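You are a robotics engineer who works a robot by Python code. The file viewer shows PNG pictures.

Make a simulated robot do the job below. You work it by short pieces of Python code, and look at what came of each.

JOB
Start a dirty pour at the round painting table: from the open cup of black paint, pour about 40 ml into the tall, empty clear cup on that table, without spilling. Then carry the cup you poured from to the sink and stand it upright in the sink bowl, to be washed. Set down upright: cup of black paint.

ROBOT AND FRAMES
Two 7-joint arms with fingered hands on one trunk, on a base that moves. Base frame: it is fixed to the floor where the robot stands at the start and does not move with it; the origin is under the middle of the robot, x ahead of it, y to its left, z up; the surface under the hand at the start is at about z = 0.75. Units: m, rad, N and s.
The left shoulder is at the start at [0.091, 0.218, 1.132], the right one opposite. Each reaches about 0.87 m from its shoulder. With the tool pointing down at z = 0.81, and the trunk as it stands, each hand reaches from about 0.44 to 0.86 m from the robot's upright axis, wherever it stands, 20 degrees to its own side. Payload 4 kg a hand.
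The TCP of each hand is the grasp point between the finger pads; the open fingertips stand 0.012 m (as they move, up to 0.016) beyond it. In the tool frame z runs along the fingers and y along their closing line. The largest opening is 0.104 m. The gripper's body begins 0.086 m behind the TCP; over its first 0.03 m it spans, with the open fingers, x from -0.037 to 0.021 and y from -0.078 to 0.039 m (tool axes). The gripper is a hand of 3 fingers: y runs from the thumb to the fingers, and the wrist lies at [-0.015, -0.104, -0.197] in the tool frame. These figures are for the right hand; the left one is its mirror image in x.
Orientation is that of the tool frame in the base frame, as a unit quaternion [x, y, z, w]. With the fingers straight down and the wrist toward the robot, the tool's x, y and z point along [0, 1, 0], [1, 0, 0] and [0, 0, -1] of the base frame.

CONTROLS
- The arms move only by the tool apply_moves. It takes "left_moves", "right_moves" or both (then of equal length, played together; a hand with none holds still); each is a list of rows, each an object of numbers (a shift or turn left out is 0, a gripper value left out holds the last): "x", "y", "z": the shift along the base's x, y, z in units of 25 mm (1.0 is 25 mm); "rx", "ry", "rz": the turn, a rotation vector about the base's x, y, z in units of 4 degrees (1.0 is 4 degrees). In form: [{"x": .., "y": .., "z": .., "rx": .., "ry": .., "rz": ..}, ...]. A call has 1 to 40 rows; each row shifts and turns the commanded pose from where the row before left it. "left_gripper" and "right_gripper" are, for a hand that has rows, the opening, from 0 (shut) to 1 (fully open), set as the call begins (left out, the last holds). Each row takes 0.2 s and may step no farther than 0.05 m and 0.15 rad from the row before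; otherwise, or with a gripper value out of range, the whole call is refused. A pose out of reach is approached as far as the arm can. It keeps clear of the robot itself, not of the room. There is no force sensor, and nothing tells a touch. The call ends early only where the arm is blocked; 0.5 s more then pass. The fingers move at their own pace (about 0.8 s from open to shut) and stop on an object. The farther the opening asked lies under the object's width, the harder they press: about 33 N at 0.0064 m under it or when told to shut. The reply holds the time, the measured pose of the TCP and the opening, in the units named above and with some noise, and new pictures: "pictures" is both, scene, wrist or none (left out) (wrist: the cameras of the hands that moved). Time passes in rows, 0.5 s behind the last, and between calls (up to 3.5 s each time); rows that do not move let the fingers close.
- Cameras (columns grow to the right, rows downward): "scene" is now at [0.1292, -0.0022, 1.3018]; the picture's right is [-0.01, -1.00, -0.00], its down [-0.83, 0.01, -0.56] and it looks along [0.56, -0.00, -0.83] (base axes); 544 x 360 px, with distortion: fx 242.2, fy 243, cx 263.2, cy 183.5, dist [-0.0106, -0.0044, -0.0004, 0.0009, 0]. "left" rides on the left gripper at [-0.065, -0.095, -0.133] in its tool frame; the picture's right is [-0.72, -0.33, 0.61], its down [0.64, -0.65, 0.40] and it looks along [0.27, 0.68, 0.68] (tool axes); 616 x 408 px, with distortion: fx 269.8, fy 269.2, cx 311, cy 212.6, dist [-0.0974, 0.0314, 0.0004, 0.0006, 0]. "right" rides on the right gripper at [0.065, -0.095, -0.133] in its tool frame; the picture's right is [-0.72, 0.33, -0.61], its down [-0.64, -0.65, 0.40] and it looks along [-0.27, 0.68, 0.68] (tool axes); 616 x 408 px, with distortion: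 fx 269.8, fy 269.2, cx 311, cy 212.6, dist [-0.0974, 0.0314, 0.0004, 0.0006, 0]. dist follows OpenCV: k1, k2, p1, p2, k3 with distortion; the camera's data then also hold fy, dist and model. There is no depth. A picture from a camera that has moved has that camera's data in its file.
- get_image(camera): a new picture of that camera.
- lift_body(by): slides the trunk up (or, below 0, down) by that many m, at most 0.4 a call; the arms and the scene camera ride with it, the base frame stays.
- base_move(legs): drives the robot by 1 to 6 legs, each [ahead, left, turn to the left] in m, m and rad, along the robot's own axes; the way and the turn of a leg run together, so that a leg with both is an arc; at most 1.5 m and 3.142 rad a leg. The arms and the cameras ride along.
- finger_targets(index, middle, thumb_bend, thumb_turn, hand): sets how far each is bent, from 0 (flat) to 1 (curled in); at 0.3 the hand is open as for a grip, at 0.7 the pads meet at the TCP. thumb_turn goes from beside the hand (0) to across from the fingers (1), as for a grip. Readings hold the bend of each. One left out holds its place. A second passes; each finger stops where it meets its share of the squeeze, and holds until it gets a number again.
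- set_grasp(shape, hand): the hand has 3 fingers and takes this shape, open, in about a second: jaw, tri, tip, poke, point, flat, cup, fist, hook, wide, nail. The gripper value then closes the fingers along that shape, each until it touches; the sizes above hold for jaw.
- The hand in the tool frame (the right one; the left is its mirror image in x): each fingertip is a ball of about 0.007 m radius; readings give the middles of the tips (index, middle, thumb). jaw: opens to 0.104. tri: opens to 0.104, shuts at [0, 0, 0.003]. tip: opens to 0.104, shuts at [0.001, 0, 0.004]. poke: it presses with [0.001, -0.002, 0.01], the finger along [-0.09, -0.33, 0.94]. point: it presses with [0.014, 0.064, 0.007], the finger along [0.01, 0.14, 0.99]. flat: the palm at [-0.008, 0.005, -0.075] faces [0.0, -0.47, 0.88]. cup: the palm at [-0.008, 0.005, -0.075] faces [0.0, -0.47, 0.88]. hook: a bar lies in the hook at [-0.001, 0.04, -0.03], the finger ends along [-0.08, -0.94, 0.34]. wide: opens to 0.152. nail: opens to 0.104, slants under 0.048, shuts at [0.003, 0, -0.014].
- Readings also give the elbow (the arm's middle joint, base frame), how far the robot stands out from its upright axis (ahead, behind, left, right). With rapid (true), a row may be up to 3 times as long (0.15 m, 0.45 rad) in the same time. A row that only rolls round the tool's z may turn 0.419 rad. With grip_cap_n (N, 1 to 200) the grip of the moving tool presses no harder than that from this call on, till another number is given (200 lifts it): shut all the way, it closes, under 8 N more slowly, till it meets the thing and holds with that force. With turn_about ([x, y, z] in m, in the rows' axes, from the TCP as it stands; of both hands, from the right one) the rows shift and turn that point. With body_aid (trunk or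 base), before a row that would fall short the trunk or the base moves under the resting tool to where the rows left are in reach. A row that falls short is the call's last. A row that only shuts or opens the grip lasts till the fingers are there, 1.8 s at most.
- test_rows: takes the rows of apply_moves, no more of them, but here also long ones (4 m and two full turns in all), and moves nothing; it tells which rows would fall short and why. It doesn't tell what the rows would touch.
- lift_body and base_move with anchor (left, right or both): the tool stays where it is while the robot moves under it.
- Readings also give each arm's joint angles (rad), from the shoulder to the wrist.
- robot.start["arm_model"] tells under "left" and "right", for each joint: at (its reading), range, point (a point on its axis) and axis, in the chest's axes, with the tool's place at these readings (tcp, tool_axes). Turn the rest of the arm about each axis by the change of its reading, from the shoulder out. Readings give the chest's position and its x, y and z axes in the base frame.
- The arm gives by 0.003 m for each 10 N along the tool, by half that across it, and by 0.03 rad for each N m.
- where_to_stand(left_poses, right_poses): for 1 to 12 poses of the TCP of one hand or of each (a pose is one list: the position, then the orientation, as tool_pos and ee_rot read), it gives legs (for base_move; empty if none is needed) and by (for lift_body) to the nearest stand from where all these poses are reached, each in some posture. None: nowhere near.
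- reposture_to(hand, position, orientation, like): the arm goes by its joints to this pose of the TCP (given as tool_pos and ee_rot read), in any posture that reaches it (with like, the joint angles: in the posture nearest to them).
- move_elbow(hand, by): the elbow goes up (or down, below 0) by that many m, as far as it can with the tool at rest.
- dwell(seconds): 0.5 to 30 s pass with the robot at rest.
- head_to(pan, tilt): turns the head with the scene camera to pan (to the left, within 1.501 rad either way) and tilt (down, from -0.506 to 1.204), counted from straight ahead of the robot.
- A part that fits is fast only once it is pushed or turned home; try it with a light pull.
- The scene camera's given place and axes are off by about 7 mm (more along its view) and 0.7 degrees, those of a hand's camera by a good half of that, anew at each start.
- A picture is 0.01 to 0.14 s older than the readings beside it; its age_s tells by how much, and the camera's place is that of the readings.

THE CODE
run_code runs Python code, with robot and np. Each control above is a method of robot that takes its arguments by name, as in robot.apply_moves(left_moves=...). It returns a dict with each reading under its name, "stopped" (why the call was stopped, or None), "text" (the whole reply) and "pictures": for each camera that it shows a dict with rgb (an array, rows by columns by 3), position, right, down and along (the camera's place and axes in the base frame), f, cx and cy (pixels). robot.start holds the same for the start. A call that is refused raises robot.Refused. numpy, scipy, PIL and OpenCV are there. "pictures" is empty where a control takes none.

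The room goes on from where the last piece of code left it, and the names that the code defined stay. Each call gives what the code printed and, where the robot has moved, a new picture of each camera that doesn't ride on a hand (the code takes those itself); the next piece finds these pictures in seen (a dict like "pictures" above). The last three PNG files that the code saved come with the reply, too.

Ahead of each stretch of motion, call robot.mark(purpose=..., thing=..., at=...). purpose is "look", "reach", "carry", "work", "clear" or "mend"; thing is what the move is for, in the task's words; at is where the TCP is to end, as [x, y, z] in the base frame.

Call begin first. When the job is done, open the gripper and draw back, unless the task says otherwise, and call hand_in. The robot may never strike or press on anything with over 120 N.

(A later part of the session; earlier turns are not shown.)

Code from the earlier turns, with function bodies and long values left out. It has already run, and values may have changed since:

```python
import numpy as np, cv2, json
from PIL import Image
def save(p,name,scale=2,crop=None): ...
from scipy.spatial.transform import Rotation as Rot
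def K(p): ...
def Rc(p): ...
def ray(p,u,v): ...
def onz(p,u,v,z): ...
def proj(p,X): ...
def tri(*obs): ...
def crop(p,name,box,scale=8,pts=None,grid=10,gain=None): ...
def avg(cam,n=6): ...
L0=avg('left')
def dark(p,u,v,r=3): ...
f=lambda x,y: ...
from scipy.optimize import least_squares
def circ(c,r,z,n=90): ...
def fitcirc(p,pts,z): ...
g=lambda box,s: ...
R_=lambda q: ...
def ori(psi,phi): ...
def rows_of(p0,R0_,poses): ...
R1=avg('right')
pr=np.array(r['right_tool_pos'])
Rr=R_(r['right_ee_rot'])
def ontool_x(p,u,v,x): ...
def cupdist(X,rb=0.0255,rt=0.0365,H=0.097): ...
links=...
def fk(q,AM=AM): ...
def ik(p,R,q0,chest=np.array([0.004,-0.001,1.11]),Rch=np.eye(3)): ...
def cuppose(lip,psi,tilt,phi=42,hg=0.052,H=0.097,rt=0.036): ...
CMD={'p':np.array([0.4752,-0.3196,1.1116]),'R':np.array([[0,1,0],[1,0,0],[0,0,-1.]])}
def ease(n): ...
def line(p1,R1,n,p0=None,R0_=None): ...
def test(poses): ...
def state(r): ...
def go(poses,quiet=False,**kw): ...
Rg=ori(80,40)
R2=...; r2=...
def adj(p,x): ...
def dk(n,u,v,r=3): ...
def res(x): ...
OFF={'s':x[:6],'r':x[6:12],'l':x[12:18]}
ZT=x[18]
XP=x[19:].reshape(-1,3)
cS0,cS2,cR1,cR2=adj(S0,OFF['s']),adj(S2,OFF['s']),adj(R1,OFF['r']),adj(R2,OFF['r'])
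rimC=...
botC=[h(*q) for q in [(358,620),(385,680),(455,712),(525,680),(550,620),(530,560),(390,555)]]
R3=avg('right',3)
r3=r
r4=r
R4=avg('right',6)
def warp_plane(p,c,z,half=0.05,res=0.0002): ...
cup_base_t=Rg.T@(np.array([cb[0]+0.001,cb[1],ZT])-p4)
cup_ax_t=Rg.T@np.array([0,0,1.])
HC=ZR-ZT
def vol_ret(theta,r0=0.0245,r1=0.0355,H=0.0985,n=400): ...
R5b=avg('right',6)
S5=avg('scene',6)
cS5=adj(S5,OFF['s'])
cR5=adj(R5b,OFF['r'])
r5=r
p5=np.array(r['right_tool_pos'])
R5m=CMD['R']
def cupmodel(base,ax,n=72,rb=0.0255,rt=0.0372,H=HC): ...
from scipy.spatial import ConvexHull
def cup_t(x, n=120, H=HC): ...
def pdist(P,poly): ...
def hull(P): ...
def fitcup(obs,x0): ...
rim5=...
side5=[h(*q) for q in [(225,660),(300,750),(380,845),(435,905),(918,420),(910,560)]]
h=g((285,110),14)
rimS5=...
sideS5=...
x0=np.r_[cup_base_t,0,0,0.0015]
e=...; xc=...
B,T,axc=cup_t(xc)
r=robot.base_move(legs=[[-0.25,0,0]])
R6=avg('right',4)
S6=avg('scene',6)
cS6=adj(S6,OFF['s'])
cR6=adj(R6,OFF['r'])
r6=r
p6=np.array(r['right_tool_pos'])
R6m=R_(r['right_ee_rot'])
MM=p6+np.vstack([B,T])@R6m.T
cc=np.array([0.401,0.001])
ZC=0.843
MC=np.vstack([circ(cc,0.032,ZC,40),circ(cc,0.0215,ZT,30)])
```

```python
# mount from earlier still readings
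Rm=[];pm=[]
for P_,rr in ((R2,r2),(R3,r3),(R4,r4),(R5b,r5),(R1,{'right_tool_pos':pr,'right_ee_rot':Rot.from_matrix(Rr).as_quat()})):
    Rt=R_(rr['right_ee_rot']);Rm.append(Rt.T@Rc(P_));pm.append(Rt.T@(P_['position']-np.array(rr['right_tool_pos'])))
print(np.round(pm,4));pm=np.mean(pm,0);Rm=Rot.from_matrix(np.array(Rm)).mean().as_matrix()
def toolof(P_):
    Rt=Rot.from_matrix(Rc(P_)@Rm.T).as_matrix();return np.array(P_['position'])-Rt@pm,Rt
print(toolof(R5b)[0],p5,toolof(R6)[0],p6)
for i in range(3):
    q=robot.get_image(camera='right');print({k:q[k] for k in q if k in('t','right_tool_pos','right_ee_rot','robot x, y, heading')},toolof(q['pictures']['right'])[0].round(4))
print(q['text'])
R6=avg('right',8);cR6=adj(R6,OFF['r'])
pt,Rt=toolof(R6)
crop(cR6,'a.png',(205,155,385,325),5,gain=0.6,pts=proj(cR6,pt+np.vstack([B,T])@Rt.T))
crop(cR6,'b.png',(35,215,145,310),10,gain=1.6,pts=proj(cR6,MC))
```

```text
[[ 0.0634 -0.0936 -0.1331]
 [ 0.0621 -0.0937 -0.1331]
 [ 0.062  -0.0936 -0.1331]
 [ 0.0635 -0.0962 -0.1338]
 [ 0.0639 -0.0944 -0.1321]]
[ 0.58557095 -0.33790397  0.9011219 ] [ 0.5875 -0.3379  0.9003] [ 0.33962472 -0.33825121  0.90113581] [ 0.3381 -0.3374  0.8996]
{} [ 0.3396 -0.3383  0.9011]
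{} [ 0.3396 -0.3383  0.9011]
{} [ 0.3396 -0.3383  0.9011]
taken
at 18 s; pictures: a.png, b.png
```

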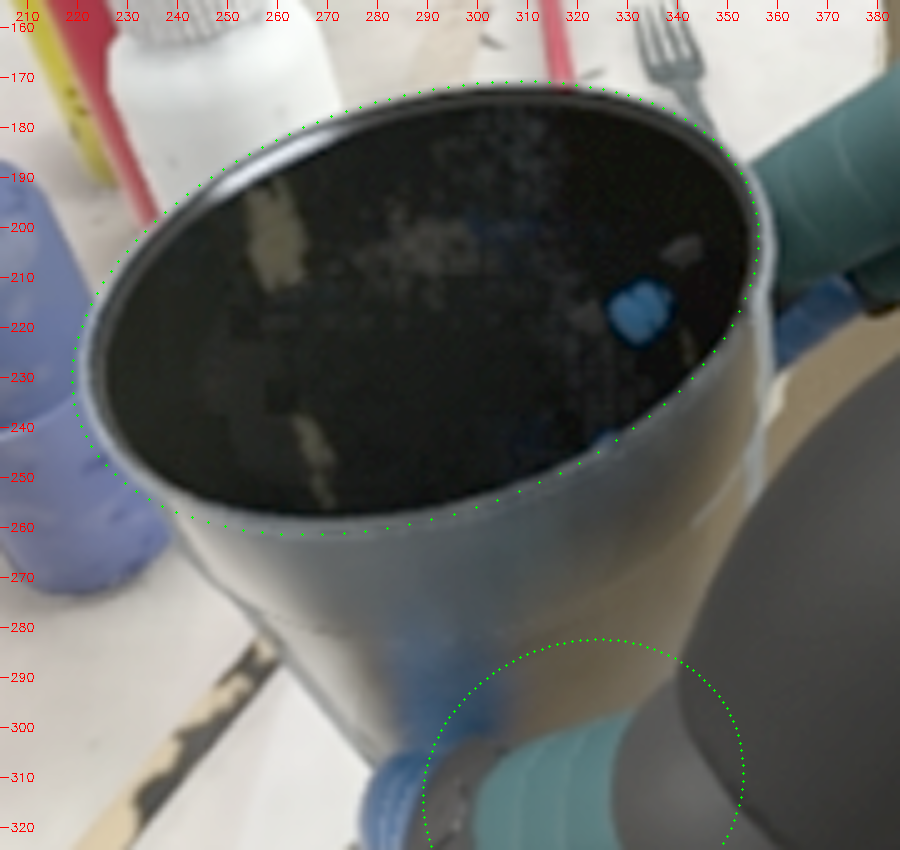

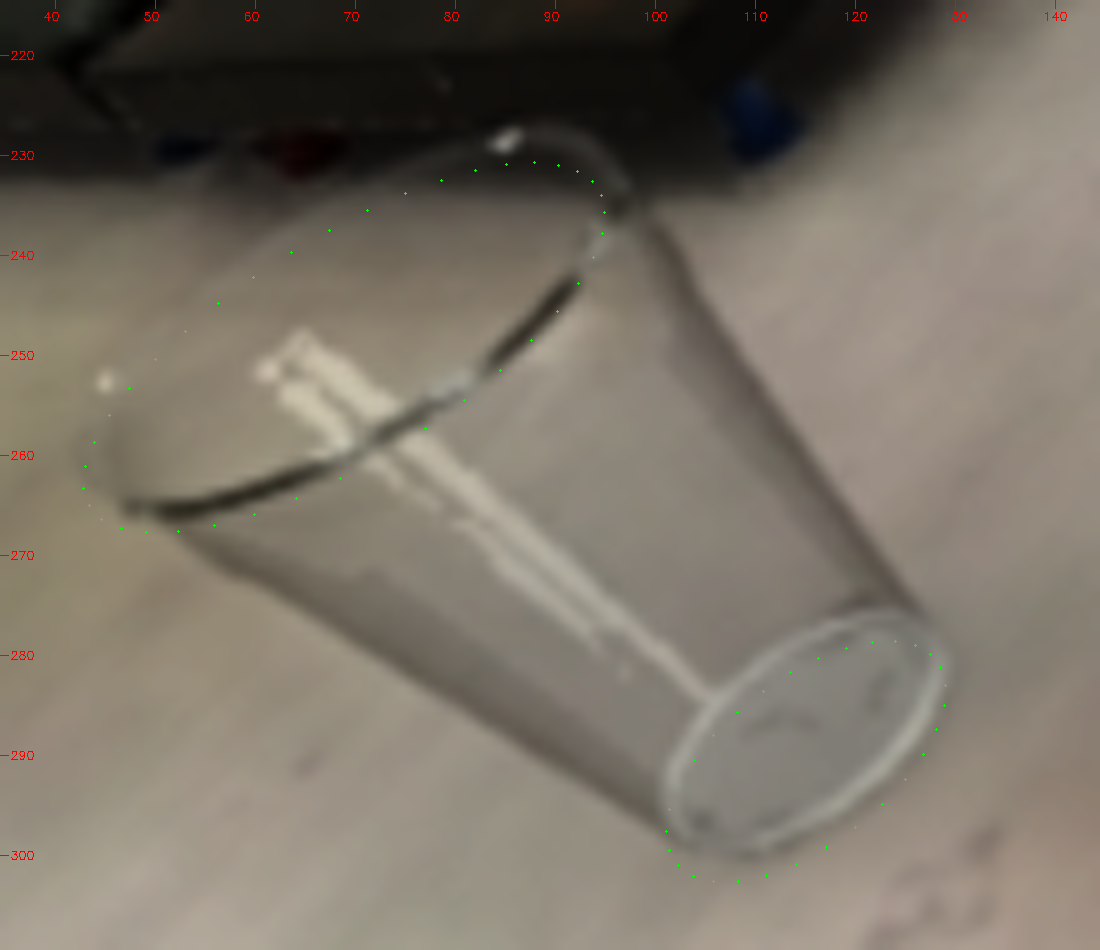

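```python
crop(cS6,'a.png',(170,162,212,212),18,gain=1.5)
h=g((35,215),10)
rimC6=[h(*q) for q in [(130,510),(200,510),(300,478),(400,425),(510,348),(570,288),(615,205),(590,150),(530,135),(400,172),(280,235),(170,320),(105,385),(90,460)]]
ring6=[h(*q) for q in [(670,800),(690,735),(750,675),(820,630),(885,615),(930,640),(938,680),(900,750),(830,805),(760,838),(700,838)]]
sideC6=[h(*q) for q in [(250,580),(400,675),(550,765),(660,830),(660,215),(760,365),(850,500),(915,600)]]
def fC(x):
    c=x[:2];e=[]
    for cam,P,sg in ((cR6,rimC6,.7),(cS0,rimC,.5)): e+=list(pdist(np.array(P),proj(cam,circ(c,x[3],x[2])))/sg)
    for cam,P,sg in ((cR6,ring6,.5),(cS0,botC,.5)): e+=list(pdist(np.array(P),proj(cam,circ(c,x[5],x[4])))/sg)
    e+=list(pdist(np.array(sideC6),hull(proj(cR6,np.vstack([circ(c,x[6],x[2]),circ(c,x[7],ZT)]))))/0.5)
    return np.array(e)
s=least_squares(fC,[0.401,0.001,0.843,0.032,0.75,0.0205,0.032,0.022],x_scale=0.001);print(s.x.round(4),s.fun.round(1));XC=s.x
```

```text
[4.033e-01 4.000e-04 8.445e-01 3.250e-02 7.509e-01 2.070e-02 3.320e-02
 2.110e-02] [-0.  -0.  -0.4 -0.7 -0.3 -0.1 -0.1 -0.1  1.   0.8  1.   1.1  2.1 -0.1
 -3.6 -3.1 -1.2 -1.   1.   2.1  2.1  2.1  0.9 -0.4 -0.7 -2.1 -0.5  0.5
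 -0.1  0.5  0.7 -0.1  0.5  0.3 -0.9 -0.9 -1.4  0.7  2.   3.   1.2 -0.9
 -1.8 -1.5  2.1  0.9  0.5  0.5 -1.6 -1.3 -1.  -0.5]
at 18 s; pictures: a.png
```

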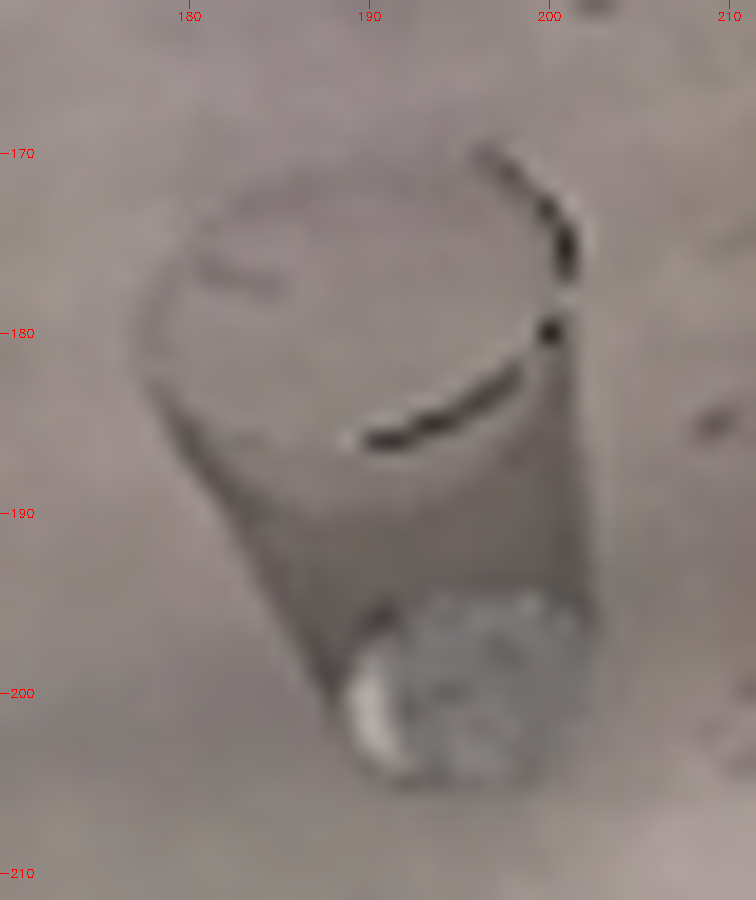

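```python
cc=np.array([0.403,0.001]);ZC=0.8445
CMD['p']=np.array([0.3395,-0.3380,0.9003]);CMD['R']=Rg.copy()
LC={'p':np.array([0.3654,0.0286,1.1251]),'R':np.array([[0,1,0],[1,0,0],[0,0,-1.]])}
def frame_t(xc):
    B,T,ax=cup_t(xc);ey=np.array([0,1,0.])-ax*ax[1];ey/=np.linalg.norm(ey);ef=np.cross(ax,ey)
    return np.c_[ef,ey,ax]
Ft=frame_t(xc);print('forward in world',Rg@Ft[:,0])
def cupR(psi,tilt,Ft=None):
    Ft=frame_t(xc) if Ft is None else Ft
    d=np.array([np.cos(np.radians(psi)),np.sin(np.radians(psi)),0]);t=np.radians(tilt);z=np.array([0,0,1.])
    ax=d*np.sin(t)+z*np.cos(t);fw=d*np.cos(t)-z*np.sin(t);ey=np.cross(fw,ax)
    return np.c_[fw,ey,ax]@Ft.T
def lip_t(): 
    F=frame_t(xc);return xc[:3]+F[:,2]*HC+F[:,0]*0.037
PSI=95
def pourpose(tilt,dz=0,back=0.007):
    d=np.array([np.cos(np.radians(PSI)),np.sin(np.radians(PSI)),0])
    lip=np.r_[cc,ZC]-d*back+[0,0,0.011+dz+(0.034-back)*np.tan(np.radians(max(84-tilt,8)))]
    R=cupR(PSI,tilt);return lip-R@lip_t(),R
pe,Re=pourpose(52,0.004);print(pe, np.linalg.det(Re))
N=18;S_=ease(N);p0=CMD['p']
c1=p0+[0.0,0.10,0.035];c2=pe+[-0.035,-0.07,0.035]
rp=[]
w=Rot.from_matrix(Re@CMD['R'].T).as_rotvec()
for s in S_:
    p=(1-s)**3*p0+3*(1-s)**2*s*c1+3*(1-s)*s*s*c2+s**3*pe
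    rp.append((p,Rot.from_rotvec(w*s**2.0).as_matrix()@CMD['R']))
# left
RL=Rot.from_euler('z',-30,degrees=True).as_matrix()@Rot.from_euler('y',-45,degrees=True).as_matrix()@LC['R']
pL=np.array([0.375,0.15,0.845])
lp=line(pL,RL,15,LC['p'],LC['R']);lp+=[lp[-1]]*(N-15)
def surf(xc):
    B,T,ax=cup_t(xc,36);return np.vstack([B+(T-B)*t for t in np.linspace(0,1,12)])
handpts=np.vstack([np.c_[np.linspace(a,b,8),np.full(8,rad+0.003)] for a,b,rad in links.values()]+[[[0,0,-0.09,0.03],[-0.005,-0.04,-0.12,0.035],[-0.01,-0.07,-0.16,0.04],[-0.015,-0.104,-0.197,0.065],[0.065,-0.095,-0.133,0.03]]])
def d_cyl(X,c,r0,r1,z0,z1):
    rho=np.linalg.norm(X[:,:2]-c,axis=1);zc=np.clip(X[:,2],z0,z1);rr=r0+(r1-r0)*(zc-z0)/(z1-z0)
    return np.hypot(np.maximum(rho-rr,0),X[:,2]-zc)
def clear(p,R):
    P=np.vstack([np.c_[surf(xc),np.zeros(432)],handpts]);X=p+P[:,:3]@R.T
    bl=np.minimum(d_cyl(X,[0.46,-0.165],.032,.032,ZT,0.89),d_cyl(X,[0.46,-0.165],.02,.008,0.89,0.928))-P[:,3]
    cl=d_cyl(X,cc,.022,.035,ZT,ZC+.001)-P[:,3]
    return round(bl.min(),3),round(cl.min(),3),round(np.degrees(np.arccos((R@frame_t(xc))[2,2])),1)
print([clear(*q) for q in rp]);print([clear(*pourpose(t)) for t in (56,60,64,68,72,76,80)])
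print(robot.test_rows(right_moves=rows_of(CMD['p'],CMD['R'],rp+[pourpose(t) for t in (60,70,80)]),left_moves=rows_of(LC['p'],LC['R'],lp+[lp[-1]]*3))['text'])
camL=dict(L0);Rl=RL@np.array([[-0.72,-0.33,0.61],[0.64,-0.65,0.40],[0.27,0.68,0.68]]).T;camL['right'],camL['down'],camL['along']=Rl.T;camL['position']=pL+RL@[-0.065,-0.095,-0.133]
print(camL['position'],proj(camL,[[*cc,ZT],[*cc,0.776],[*cc,ZC],[*cc,0.88]]))
print('max steps',max(np.linalg.norm([q['x'],q['y'],q['z']])*.025 for q in rows_of(CMD['p'],CMD['R'],rp)),max(np.linalg.norm([q['rx'],q['ry'],q['rz']])*4 for q in rows_of(CMD['p'],CMD['R'],rp)))
```

```text
forward in world [ 0.17339242  0.98335728 -0.05425423]
[ 0.40656519 -0.06839533  0.87738573] 1.0
[(np.float64(0.142), np.float64(0.279), np.float64(3.2)), (np.float64(0.137), np.float64(0.273), np.float64(3.2)), (np.float64(0.128), np.float64(0.263), np.float64(3.4)), (np.float64(0.116), np.float64(0.249), np.float64(3.8)), (np.float64(0.1), np.float64(0.232), np.float64(4.7)), (np.float64(0.082), np.float64(0.212), np.float64(6.1)), (np.float64(0.064), np.float64(0.19), np.float64(8.4)), (np.float64(0.045), np.float64(0.167), np.float64(11.4)), (np.float64(0.03), np.float64(0.143), np.float64(15.3)), (np.float64(0.017), np.float64(0.119), np.float64(19.9)), (np.float64(0.009), np.float64(0.096), np.float64(25.1)), (np.float64(0.007), np.float64(0.074), np.float64(30.6)), (np.float64(0.012), np.float64(0.055), np.float64(36.1)), (np.float64(0.017), np.float64(0.039), np.float64(41.3)), (np.float64(0.018), np.float64(0.027), np.float64(45.7)), (np.float64(0.021), np.float64(0.018), np.float64(49.1)), (np.float64(0.022), np.float64(0.013), np.float64(51.3)), (np.float64(0.023), np.float64(0.012), np.float64(52.0))]
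[(np.float64(0.022), np.float64(0.009), np.float64(56.0)), (np.float64(0.022), np.float64(0.009), np.float64(60.0)), (np.float64(0.022), np.float64(0.01), np.float64(64.0)), (np.float64(0.022), np.float64(0.01), np.float64(68.0)), (np.float64(0.023), np.float64(0.01), np.float64(72.0)), (np.float64(0.024), np.float64(0.01), np.float64(76.0)), (np.float64(0.026), np.float64(0.012), np.float64(80.0))]
every row is in reach
left fingertips at the last pose, as now bent (base frame): [[0.407, 0.124, 0.885], [0.417, 0.138, 0.885], [0.338, 0.171, 0.803]]
right fingertips at the last pose, as now bent (base frame): [[0.449, -0.055, 0.881], [0.44, -0.069, 0.891], [0.371, -0.066, 0.887]]
[0.20287908 0.17431852 0.87187006] [[497.68365002 228.9169827 ]
 [477.73865312 205.16515565]
 [428.86966402 148.49016406]
 [402.63739913 119.0928851 ]]
max steps 0.025192961598918207 5.733779703673756
at 18 s; pictures: scene
```

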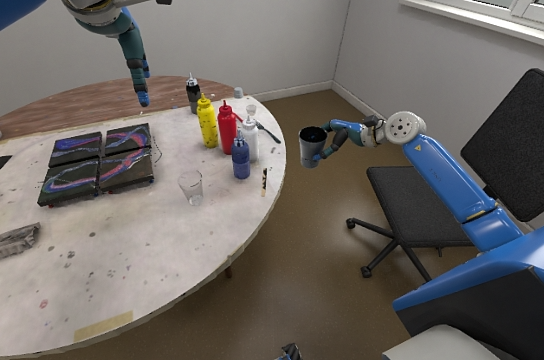

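```python
PSI=80
pe,Re=pourpose(52,0.005)
c1=p0+[-0.02,0.12,0.03];c2=pe+[-0.06,-0.04,0.03]
rp=[]
w=Rot.from_matrix(Re@CMD['R'].T).as_rotvec()
for s in S_:
    p=(1-s)**3*p0+3*(1-s)**2*s*c1+3*(1-s)*s*s*c2+s**3*pe
    rp.append((p,Rot.from_rotvec(w*s**2.0).as_matrix()@CMD['R']))
print(np.array([clear(*q) for q in rp]).T);print(np.array([clear(*pourpose(t)) for t in (56,60,64,68,72,76,80)]).T)
print(robot.test_rows(right_moves=rows_of(CMD['p'],CMD['R'],rp+[pourpose(t) for t in (60,70,80,85)]),left_moves=rows_of(LC['p'],LC['R'],lp+[lp[-1]]*4))['text'])
ch=np.array(r6['chest position']);q=np.array(r6['right_joint angles'])
for p,R in rp[::3]+[pourpose(t) for t in (60,70,76,80)]:
    q,e=ik(p,R,q,ch);print(q.round(2),round(e,3),(fk(q)[2][3]+ch).round(2),(fk(q)[2][5]+ch).round(2))
```

```text
[[1.42e-01 1.36e-01 1.27e-01 1.14e-01 9.90e-02 8.30e-02 6.80e-02 5.60e-02
  4.70e-02 4.20e-02 3.60e-02 3.40e-02 3.40e-02 3.60e-02 3.80e-02 4.00e-02
  4.10e-02 4.00e-02]
 [2.79e-01 2.71e-01 2.60e-01 2.44e-01 2.24e-01 2.03e-01 1.79e-01 1.55e-01
  1.31e-01 1.08e-01 8.70e-02 6.70e-02 5.00e-02 3.60e-02 2.50e-02 1.80e-02
  1.40e-02 1.30e-02]
 [3.20e+00 3.20e+00 3.40e+00 3.80e+00 4.70e+00 6.20e+00 8.40e+00 1.15e+01
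  1.53e+01 1.99e+01 2.51e+01 3.06e+01 3.61e+01 4.12e+01 4.57e+01 4.91e+01
  5.13e+01 5.20e+01]]
[[3.9e-02 3.9e-02 3.9e-02 3.8e-02 3.9e-02 3.9e-02 4.0e-02]
 [9.0e-03 9.0e-03 1.0e-02 1.0e-02 1.0e-02 1.0e-02 1.2e-02]
 [5.6e+01 6.0e+01 6.4e+01 6.8e+01 7.2e+01 7.6e+01 8.0e+01]]
every row is in reach
left fingertips at the last pose, as now bent (base frame): [[0.407, 0.124, 0.885], [0.417, 0.138, 0.885], [0.338, 0.171, 0.803]]
right fingertips at the last pose, as now bent (base frame): [[0.433, -0.063, 0.886], [0.422, -0.073, 0.897], [0.356, -0.053, 0.892]]
[ 0.16  0.96  0.08  1.71 -1.63  0.97 -2.63] 0.0 [-0.1  -0.49  0.94] [ 0.21 -0.48  1.02]
[ 0.16  0.95  0.04  1.83 -1.74  0.95 -2.48] 0.0 [-0.1  -0.48  0.93] [ 0.2  -0.44  1.03]
[ 0.25  0.9  -0.07  1.99 -2.02  1.03 -2.21] 0.0 [-0.07 -0.47  0.93] [ 0.2  -0.35  1.04]
[ 0.48  0.79 -0.3   2.04 -2.34  1.26 -2.02] 0.0 [-0.01 -0.43  0.93] [ 0.21 -0.25  1.06]
[ 0.74  0.66 -0.55  1.92 -2.55  1.51 -1.98] 0.0 [ 0.06 -0.38  0.95] [ 0.25 -0.15  1.08]
[ 0.91  0.55 -0.71  1.74 -2.65  1.63 -2.02] 0.0 [ 0.1  -0.33  0.97] [ 0.27 -0.08  1.08]
[ 1.02  0.49 -0.81  1.63 -2.69  1.73 -2.07] 0.0 [ 0.12 -0.3   0.99] [ 0.29 -0.04  1.07]
[ 1.11  0.43 -0.89  1.53 -2.72  1.83 -2.12] 0.0 [ 0.14 -0.28  1.01] [ 0.29 -0.    1.08]
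[ 1.16  0.39 -0.94  1.47 -2.73  1.88 -2.16] 0.0 [ 0.14 -0.26  1.02] [0.3  0.02 1.07]
[ 1.19  0.36 -0.98  1.42 -2.74  1.91 -2.19] 0.0 [ 0.15 -0.25  1.02] [0.3  0.03 1.07]
at 18 s; pictures: scene
```

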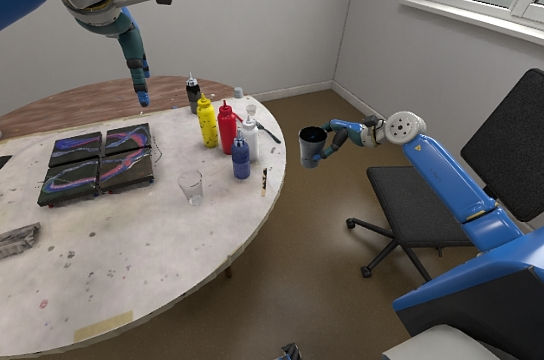

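```python
def go2(rp,lp,**kw):
    r=robot.apply_moves(right_moves=rows_of(CMD['p'],CMD['R'],rp),left_moves=rows_of(LC['p'],LC['R'],lp),**kw)
    CMD['p'],CMD['R']=np.array(rp[-1][0]),rp[-1][1];LC['p'],LC['R']=np.array(lp[-1][0]),lp[-1][1]
    state(r);print('left',r['left_tool_pos'],(1000*(np.array(r['left_tool_pos'])-LC['p'])).round(1),r['left_joint angles'],r['left_elbow'])
    return r
robot.mark(purpose="carry",thing="cup of black paint",at=pe.tolist())
r=go2(rp,lp);r7=r
R7=avg('right',6);L7=avg('left',8);S7=avg('scene',6)
cR7,cL7,cS7=adj(R7,OFF['r']),adj(L7,OFF['l']),adj(S7,OFF['s'])
pt,Rt=toolof(R7);MM=pt+np.vstack([B,T])@Rt.T
MC=np.vstack([circ(cc,0.0325,ZC,40),circ(cc,0.0215,ZT,30)])
crop(cR7,'a.png',(0,0,616,408),2,grid=0,pts=proj(cR7,np.vstack([MM,MC])))
crop(cL7,'b.png',(0,0,616,408),2,grid=0,pts=proj(cL7,np.vstack([MM,MC])))
crop(cS7,'c.png',(120,100,300,230),6,grid=20,pts=proj(cS7,np.vstack([MM[::3],MC])))
print(r['right_fingertips'])
```

```text
t 23.1 stopped None pos [ 0.3868 -0.0665  0.8774] err mm [-1.7  0.5 -1. ] rot err deg [-0.04 -0.14  0.07] gap 0.0641 q [1.014, 0.6, -0.841, 1.714, -2.573, 1.606, -1.951] elbow [0.1138, -0.337, 1.0011] chest [-0.2428, 0.0013, 1.1101]
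left [0.373, 0.152, 0.8459] [-2.   2.   0.9] [0.415, 1.037, -0.754, 1.93, -0.367, -0.283, 1.428] [-0.0468, 0.4816, 0.9598]
[[0.0058, 0.0444, 0.0063], [-0.0118, 0.0338, 0.0044], [0.0, -0.0338, 0.0028]]
at 41 s; pictures: scene, a.png, b.png, c.png
```

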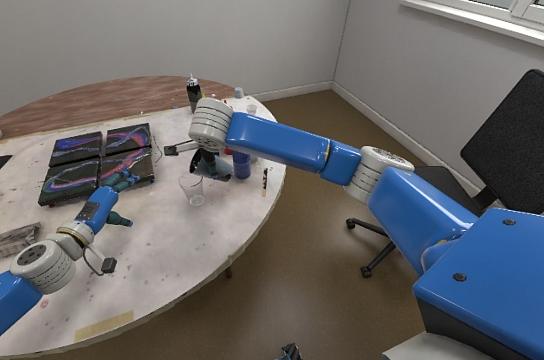

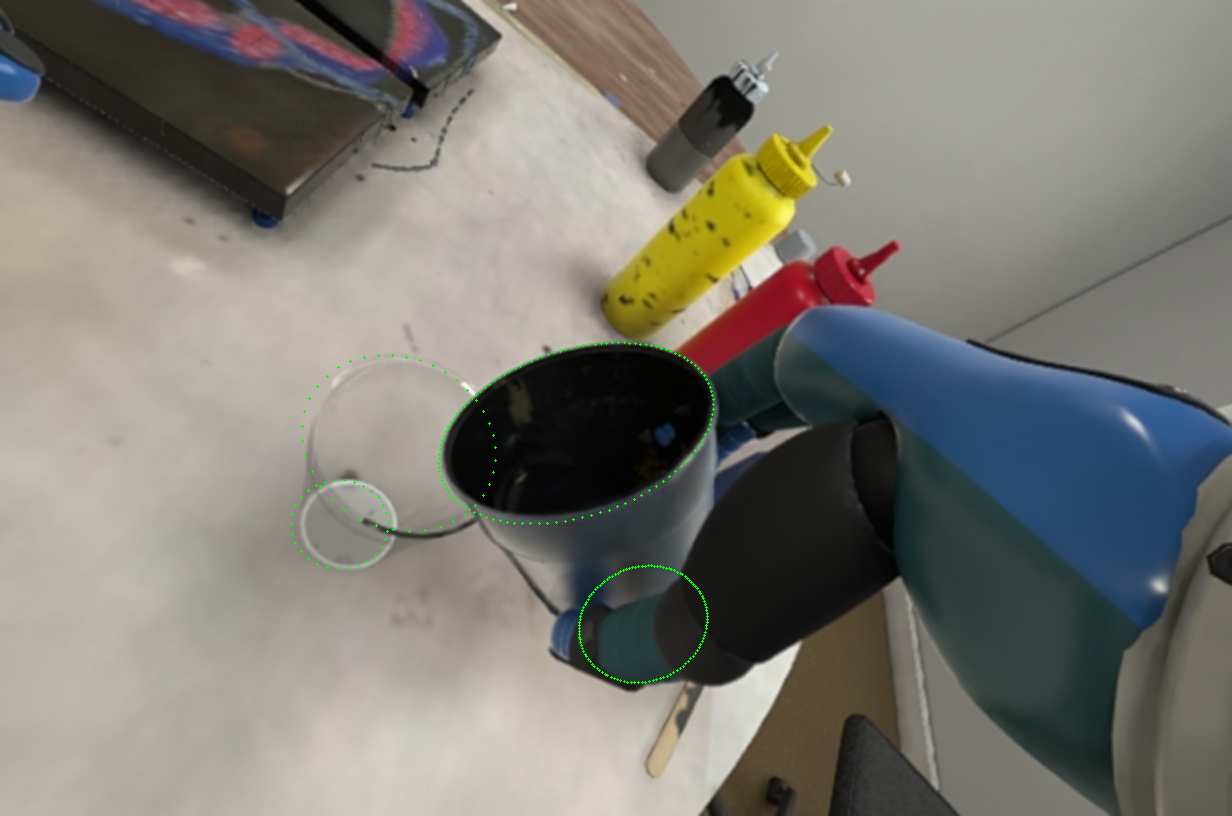

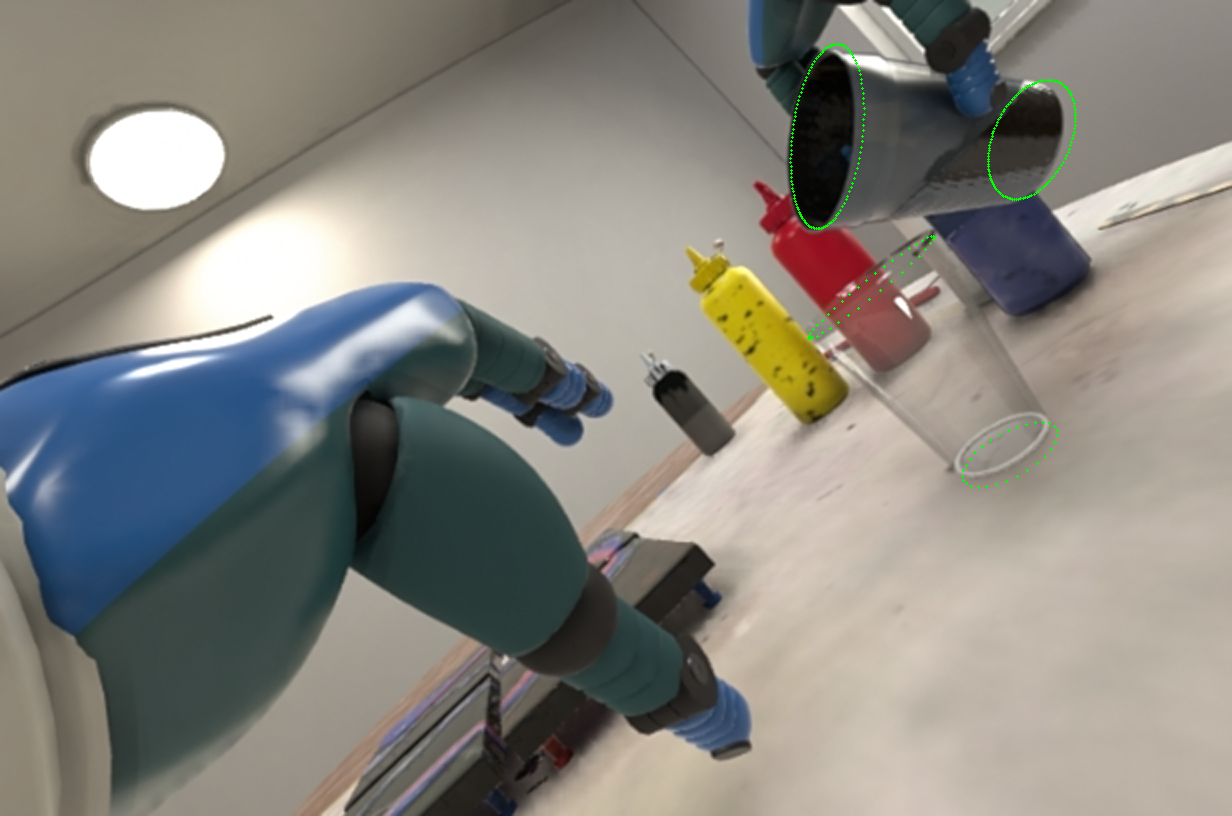

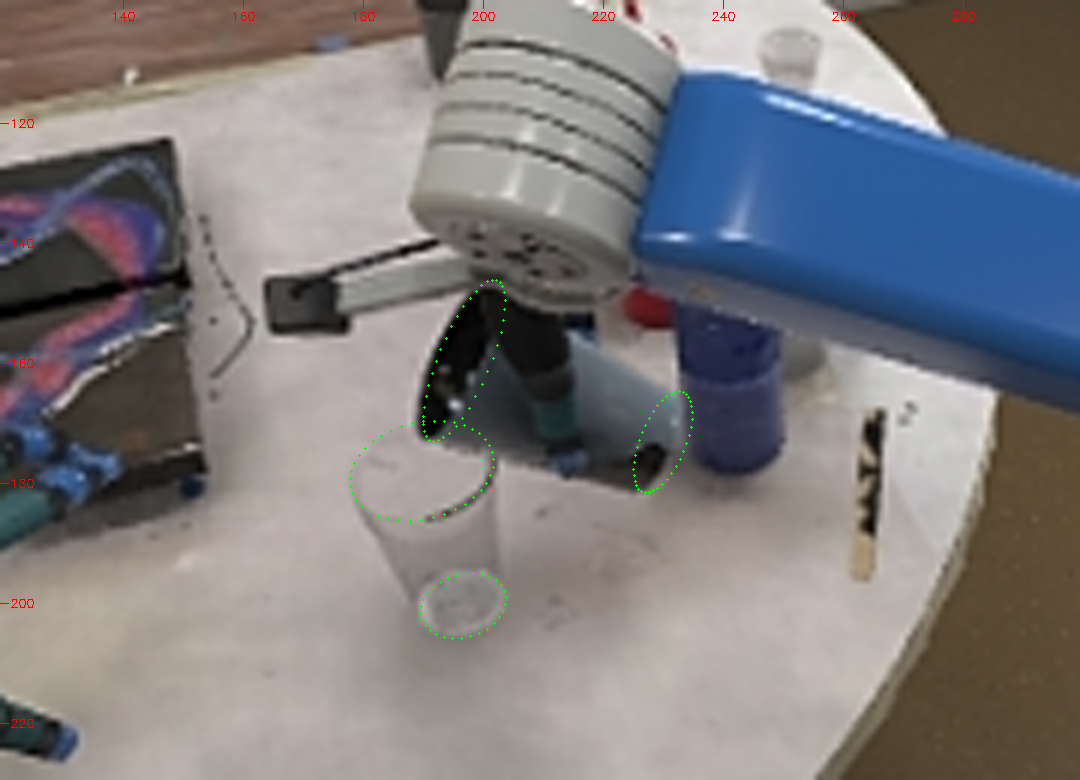

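```python
crop(cL7,'a.png',(385,10,545,125),8,gain=0.7)
crop(cL7,'b.png',(390,105,540,250),8,gain=1.2)
crop(cR7,'c.png',(135,160,375,300),6,gain=0.7)
```

```text
at 41 s; pictures: a.png, b.png, c.png
```

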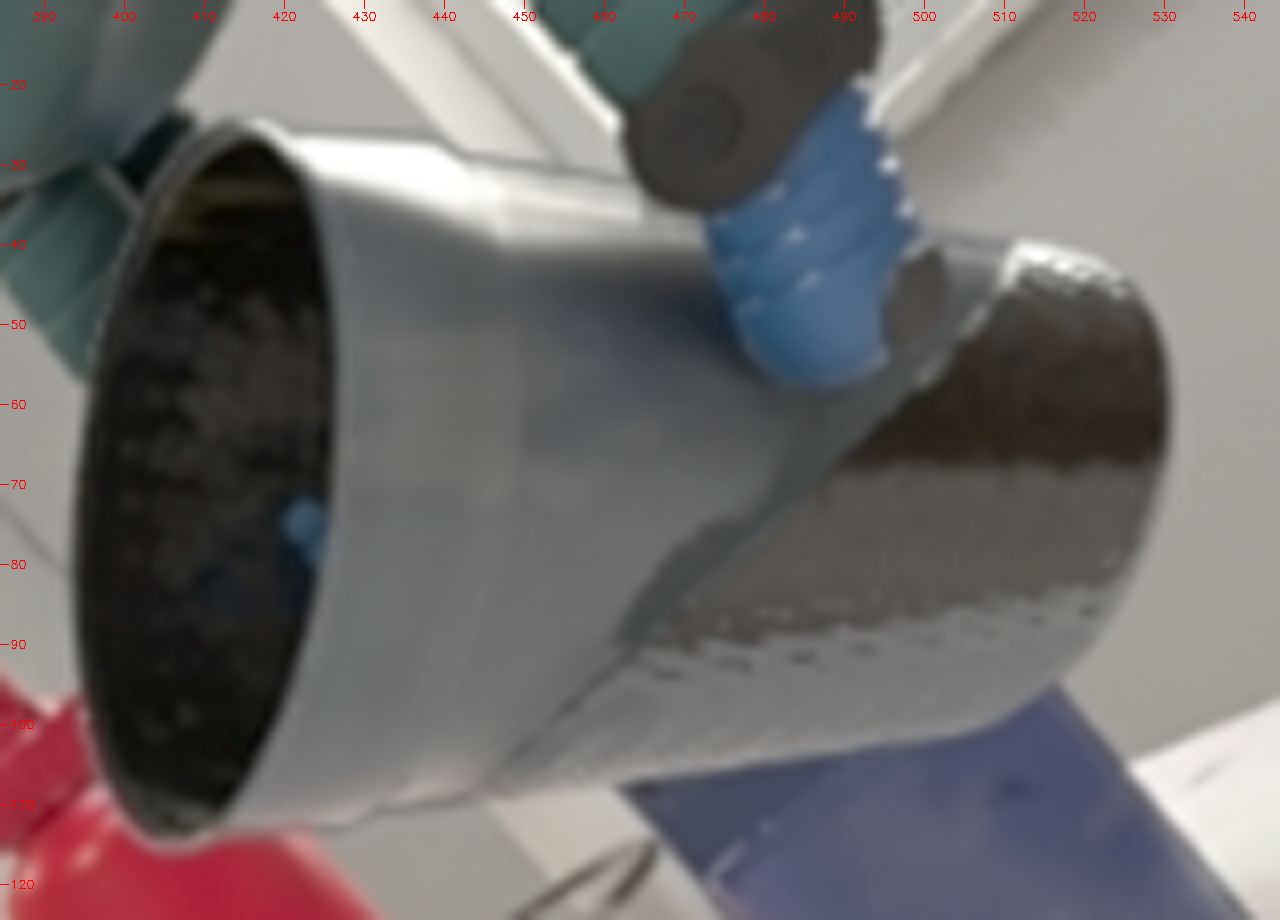

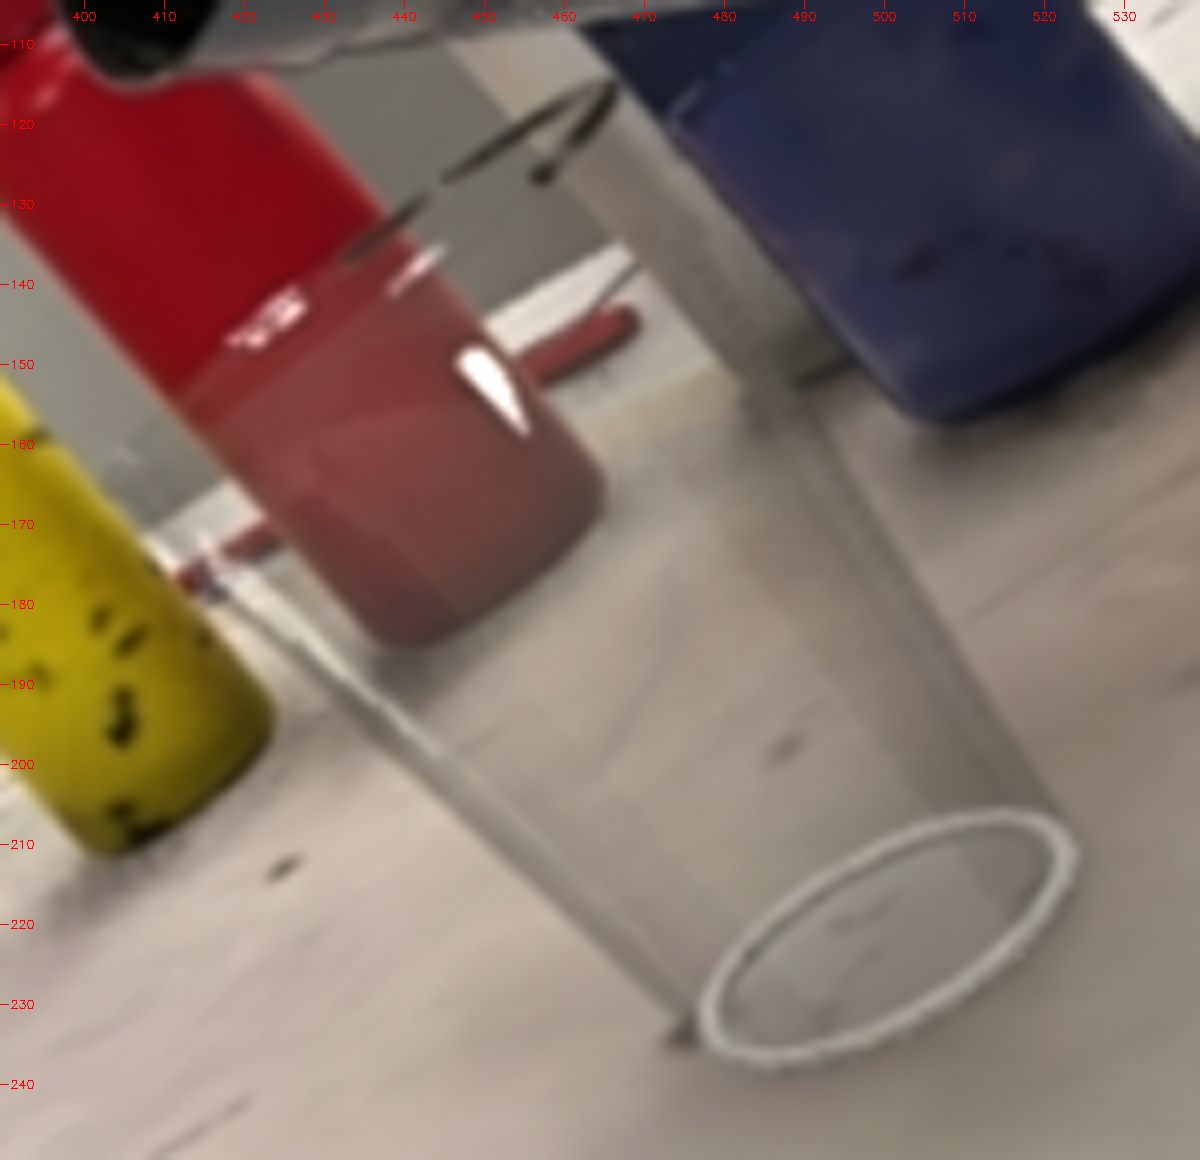

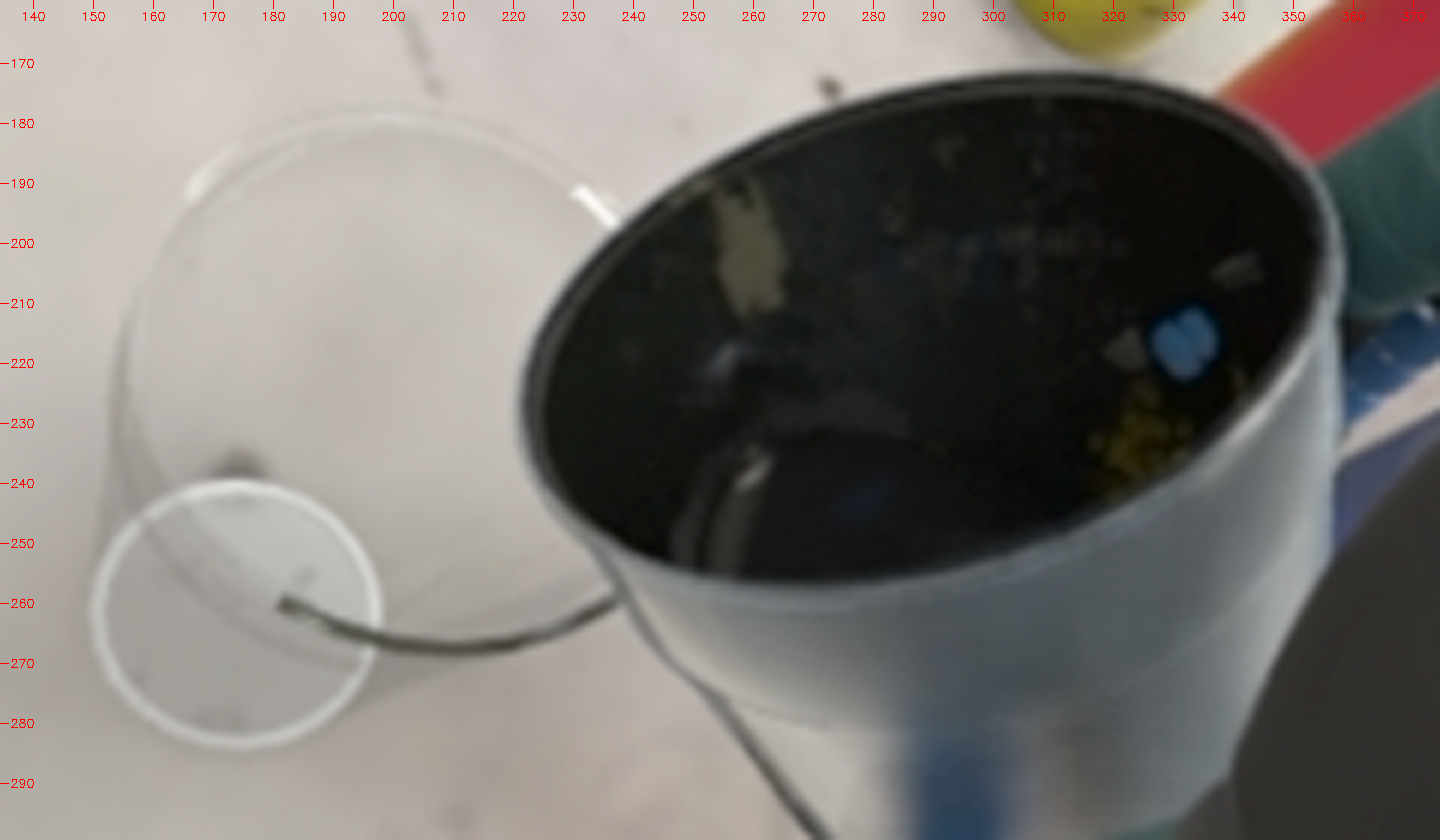

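```python
h=g((390,105),8)
ringL=[h(*q) for q in [(707,1015),(735,960),(810,892),(900,840),(990,816),(1050,825),(1070,860),(1035,920),(960,985),(860,1040),(775,1059),(725,1050)]]
sideL=[h(*q) for q in [(235,610),(350,715),(500,853),(650,990),(1055,805),(960,655),(850,470)]]
rimL=[h(*q) for q in [(350,255),(410,208),(480,155),(560,105),(612,85),(590,130),(543,175),(415,272),(265,320)]]
h=g((385,10),8)
srimL=[h(*q) for q in [(245,118),(180,160),(125,250),(88,390),(73,540),(82,700),(115,810),(170,853),(240,820),(300,700),(335,540),(345,380),(330,230),(295,145)]]
ssideL=[h(*q) for q in [(550,165),(620,178),(980,238),(1080,245),(1145,300),(1170,400),(1150,540),(1090,650),(990,730),(850,752),(650,785),(500,795)]]
liqL=[h(*q) for q in [(500,780),(560,720),(630,655),(700,590),(790,495),(870,420),(960,335),(1010,265)]]
h=g((135,160),6)
ringR=[h(*q) for q in [(97,610),(130,528),(235,485),(335,520),(378,610),(340,700),(240,743),(135,705)]]
rimR7=[h(*q) for q in [(385,113),(500,138),(600,205),(210,165),(135,290),(122,400),(165,510),(285,603),(370,638),(460,650),(550,633),(610,603)]]
srimR=[h(*q) for q in [(1040,68),(1180,85),(1295,148),(1342,255),(1315,360),(1220,460),(1080,545),(900,600),(740,605),(600,550),(535,480),(518,400),(560,290),(660,195),(800,115),(920,80)]]
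ssideR=[h(*q) for q in [(750,735),(820,830),(1338,440),(1332,540)]]
pt7,Rt7=toolof(R7)
dots=[('L',*dark(L7,425,213),XP[2]),('R',*dark(R7,272.7,174),XP[2])]
def fJ(x,full=False):
    cL=adj(L7,x[:6]);cR=adj(R7,x[6:12]);c=x[12:14];zr,rr,zf,rf,rso,rsb=x[14:20];xs=x[20:26];H=x[26];e=[]
    for cam,P,sg in ((cR6,rimC6,1.5),(cS0,rimC,1),(cL,rimL,.7),(cR,rimR7,.7)): e+=list(pdist(np.array(P),proj(cam,circ(c,rr,zr)))/sg)
    for cam,P,sg in ((cR6,ring6,1.5),(cS0,botC,1),(cL,ringL,.3),(cR,ringR,.3)): e+=list(pdist(np.array(P),proj(cam,circ(c,rf,zf)))/sg)
    e+=list(pdist(np.array(sideL),hull(proj(cL,np.vstack([circ(c,rso,zr),circ(c,rsb,ZT)]))))/0.5)
    B_,T_,ax=cup_t(xs,H=H);B_=pt7+B_@Rt7.T;T_=pt7+T_@Rt7.T
    for cam,Pr,Ps in ((cL,srimL,ssideL),(cR,srimR,ssideR)):
        b=proj(cam,B_);t=proj(cam,T_);e+=list(pdist(np.array(Pr),t)/1.)+list(pdist(np.array(Ps),hull(np.vstack([b,t])))/1.)
    for k,u,v,X in dots: e+=list((proj(cL if k=='L' else cR,X)[0]-[u,v])/1.)
    e+=list((x[:3]-OFF['l'][:3]*.5)/.004)+list((x[3:6]-OFF['l'][3:]*.5)/.008)+list((x[6:9]-OFF['r'][:3])/.0015)+list((x[9:12]-OFF['r'][3:])/.003)
    e+=[(xs[5]-.001)/.001,(H-HC)/.002]
    return np.array(e)
s=least_squares(fJ,np.r_[OFF['l'],OFF['r'],cc,0.8445,0.0325,0.751,0.0207,0.033,0.0212,xc,HC],x_scale=0.001,loss='soft_l1');xJ=s.x
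np.set_printoptions(suppress=True,linewidth=160)
print(xJ[:12].round(4));print('clear',xJ[12:20].round(4));print('src',xJ[20:].round(4),xc.round(4));print(s.fun.round(1))
cL7=adj(L7,xJ[:6]);cR7=adj(R7,xJ[6:12]);xs=xJ[20:26];Hs=xJ[26]
B_,T_,ax=cup_t(xs,H=Hs);Bw=pt7+B_@Rt7.T;Tw=pt7+T_@Rt7.T;axw=Rt7@ax
print('tilt',np.degrees(np.arccos(axw[2])),'az',np.degrees(np.arctan2(axw[1],axw[0])),'lip',Tw[np.argmin(Tw[:,2])],'rel',Tw[np.argmin(Tw[:,2])]-[*xJ[12:14],xJ[14]])
def hit_cone(cam,u,v,base,ax,r0=0.0247,r1=0.036,H=HC):
    d=ray(cam,u,v);t=np.arange(0.1,0.4,0.0001);X=cam['position']+t[:,None]*d-base;z=X@ax;rho=np.linalg.norm(X-z[:,None]*ax,axis=1)
    k=np.where(rho<r0+(r1-r0)*z/H)[0];return (X[k[0]]+base) if len(k) else None
base7=Bw.mean(0)
print([None if (q:=hit_cone(cL7,u,v,base7,axw)) is None else q[2].round(4) for u,v in liqL])
def vol_at(base,ax,zl,r0=0.0247,r1=0.036,H=HC,fl=0.002,n=400):
    z=fl+(np.arange(n)+.5)/n*(H-fl);rr=r0+(r1-r0)*z/H;st=np.sqrt(1-ax[2]**2)
    c=np.clip((base[2]+ax[2]*z-zl)/st/rr,-1,1);return (rr**2*(np.arccos(c)-c*np.sqrt(1-c*c))).sum()*(H-fl)/n*1e6
print([(z,round(vol_at(base7,axw,z),1)) for z in (0.862,0.864,0.866,0.868,0.87)])
```

```text
[ 0.0027  0.0022  0.0047 -0.0128 -0.0009  0.0001 -0.0058 -0.0038  0.0007  0.0035 -0.0024  0.002 ]
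clear [0.4021 0.0006 0.8448 0.0327 0.751  0.0206 0.0324 0.0209]
src [-0.0371  0.0029  0.0339 -0.0517  0.0045  0.001   0.0993] [-0.0412  0.002   0.0337 -0.0543  0.0095  0.0004]
[-0.7 -0.4 -0.3 -0.3 -0.   0.2  0.5  0.4  0.7  0.4  0.4  0.2  0.5 -0.9 -1.5 -1.2 -0.4 -0.5  0.2  0.6  0.5  0.5  0.  -0.4 -0.4 -0.9  0.3  0.3  0.4 -0.1  0.5
  1.3  0.8 -1.5  1.1  0.  -0.1 -1.   0.2 -1.5  1.2  2.3 -0.6 -0.5 -0.1 -0.1  0.1 -0.6  0.   0.   0.4  0.7  0.6  0.6  0.2 -0.4 -0.6 -1.   0.3  0.7  1.1  0.3
 -0.4 -0.5 -0.5  0.5 -0.3 -0.6  0.1 -0.4 -0.9  0.7 -0.8 -0.9  0.2  0.   0.2 -0.6  0.3 -0.1  1.1  0.6 -1.  -0.2  0.9  0.2  0.3  0.2  0.4 -0.2  0.1 -1.1  0.4
  0.3 -0.2  0.1  0.4  0.3 -0.4 -0.9 -1.2 -0.3  0.5  0.9  0.6  0.3 -0.3 -0.3 -0.7 -2.   0.2  0.9  0.1 -0.2 -0.6 -0.4 -0.9  0.5  0.2  0.3  0.3 -0.  -0.7  0.1
 -0.1 -0.6 -1.   0.2 -0.  -0.5 -0.7 -0.  -0.4 -0.2  1.4  0.3 -0.5 -0.1  0.7  1.3 -0.6 -1.8  0.5  0.4  0.4 -1.  -0.1 -0.1 -1.7 -0.7  0.6 -0.7 -1.5 -0.7  0.
 -1.2]
tilt 51.992505181461695 az 80.52211935634078 lip [ 0.40167347 -0.00403546  0.87575887] rel [-0.00040265 -0.00463132  0.03091815]
[np.float64(0.8587), np.float64(0.8599), np.float64(0.8604), np.float64(0.8608), np.float64(0.8622), np.float64(0.8625), np.float64(0.8628), np.float64(0.8646)]
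[(0.862, np.float64(65.8)), (0.864, np.float64(74.0)), (0.866, np.float64(82.5)), (0.868, np.float64(91.3)), (0.87, np.float64(100.2))]
at 41 s; pictures: none, as the robot has not moved
```

```python
def hold_left(n): return [(LC['p'],LC['R'])]*n
tl=[52.8,54.8,57.3,59.8,61.8,63.2,64.2,65,65.8,66.6,67.4,68.2,69,69.7,70.3,70.8,71]
rp=[pourpose(t,0.005*max(0,(62-t)/10)) for t in tl]
robot.mark(purpose="work",thing="cup of black paint",at=rp[-1][0].tolist())
r=go2(rp,hold_left(len(rp)),pictures='wrist');TILT=71
seqL=[r['pictures']['left']];Ra=r['pictures']['right']
for i in range(3): seqL.append(robot.get_image(camera='left')['pictures']['left'])
ims=[crop(p,None,(385,40,560,250),3,grid=20,gain=0.8) for p in seqL]
Image.fromarray(np.vstack([np.hstack(ims[:2]),np.hstack(ims[2:])])).save('a.png')
crop(Ra,'b.png',(100,130,400,350),4,grid=20,gain=0.8)
```

```text
t 45.2 stopped None pos [ 0.3878 -0.064   0.8826] err mm [-1.3 -0.7 -0.4] rot err deg [-0.2   0.17 -0.03] gap 0.0641 q [1.333, 0.559, -1.222, 1.548, -2.41, 1.7, -1.899] elbow [0.1561, -0.2916, 1.0833] chest [-0.2438, 0.0013, 1.1146]
left [0.3729, 0.152, 0.8457] [-2.1  2.   0.7] [0.407, 1.028, -0.749, 1.922, -0.377, -0.276, 1.428] [-0.0472, 0.4807, 0.9606]
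at 49 s; pictures: scene, a.png, b.png
```

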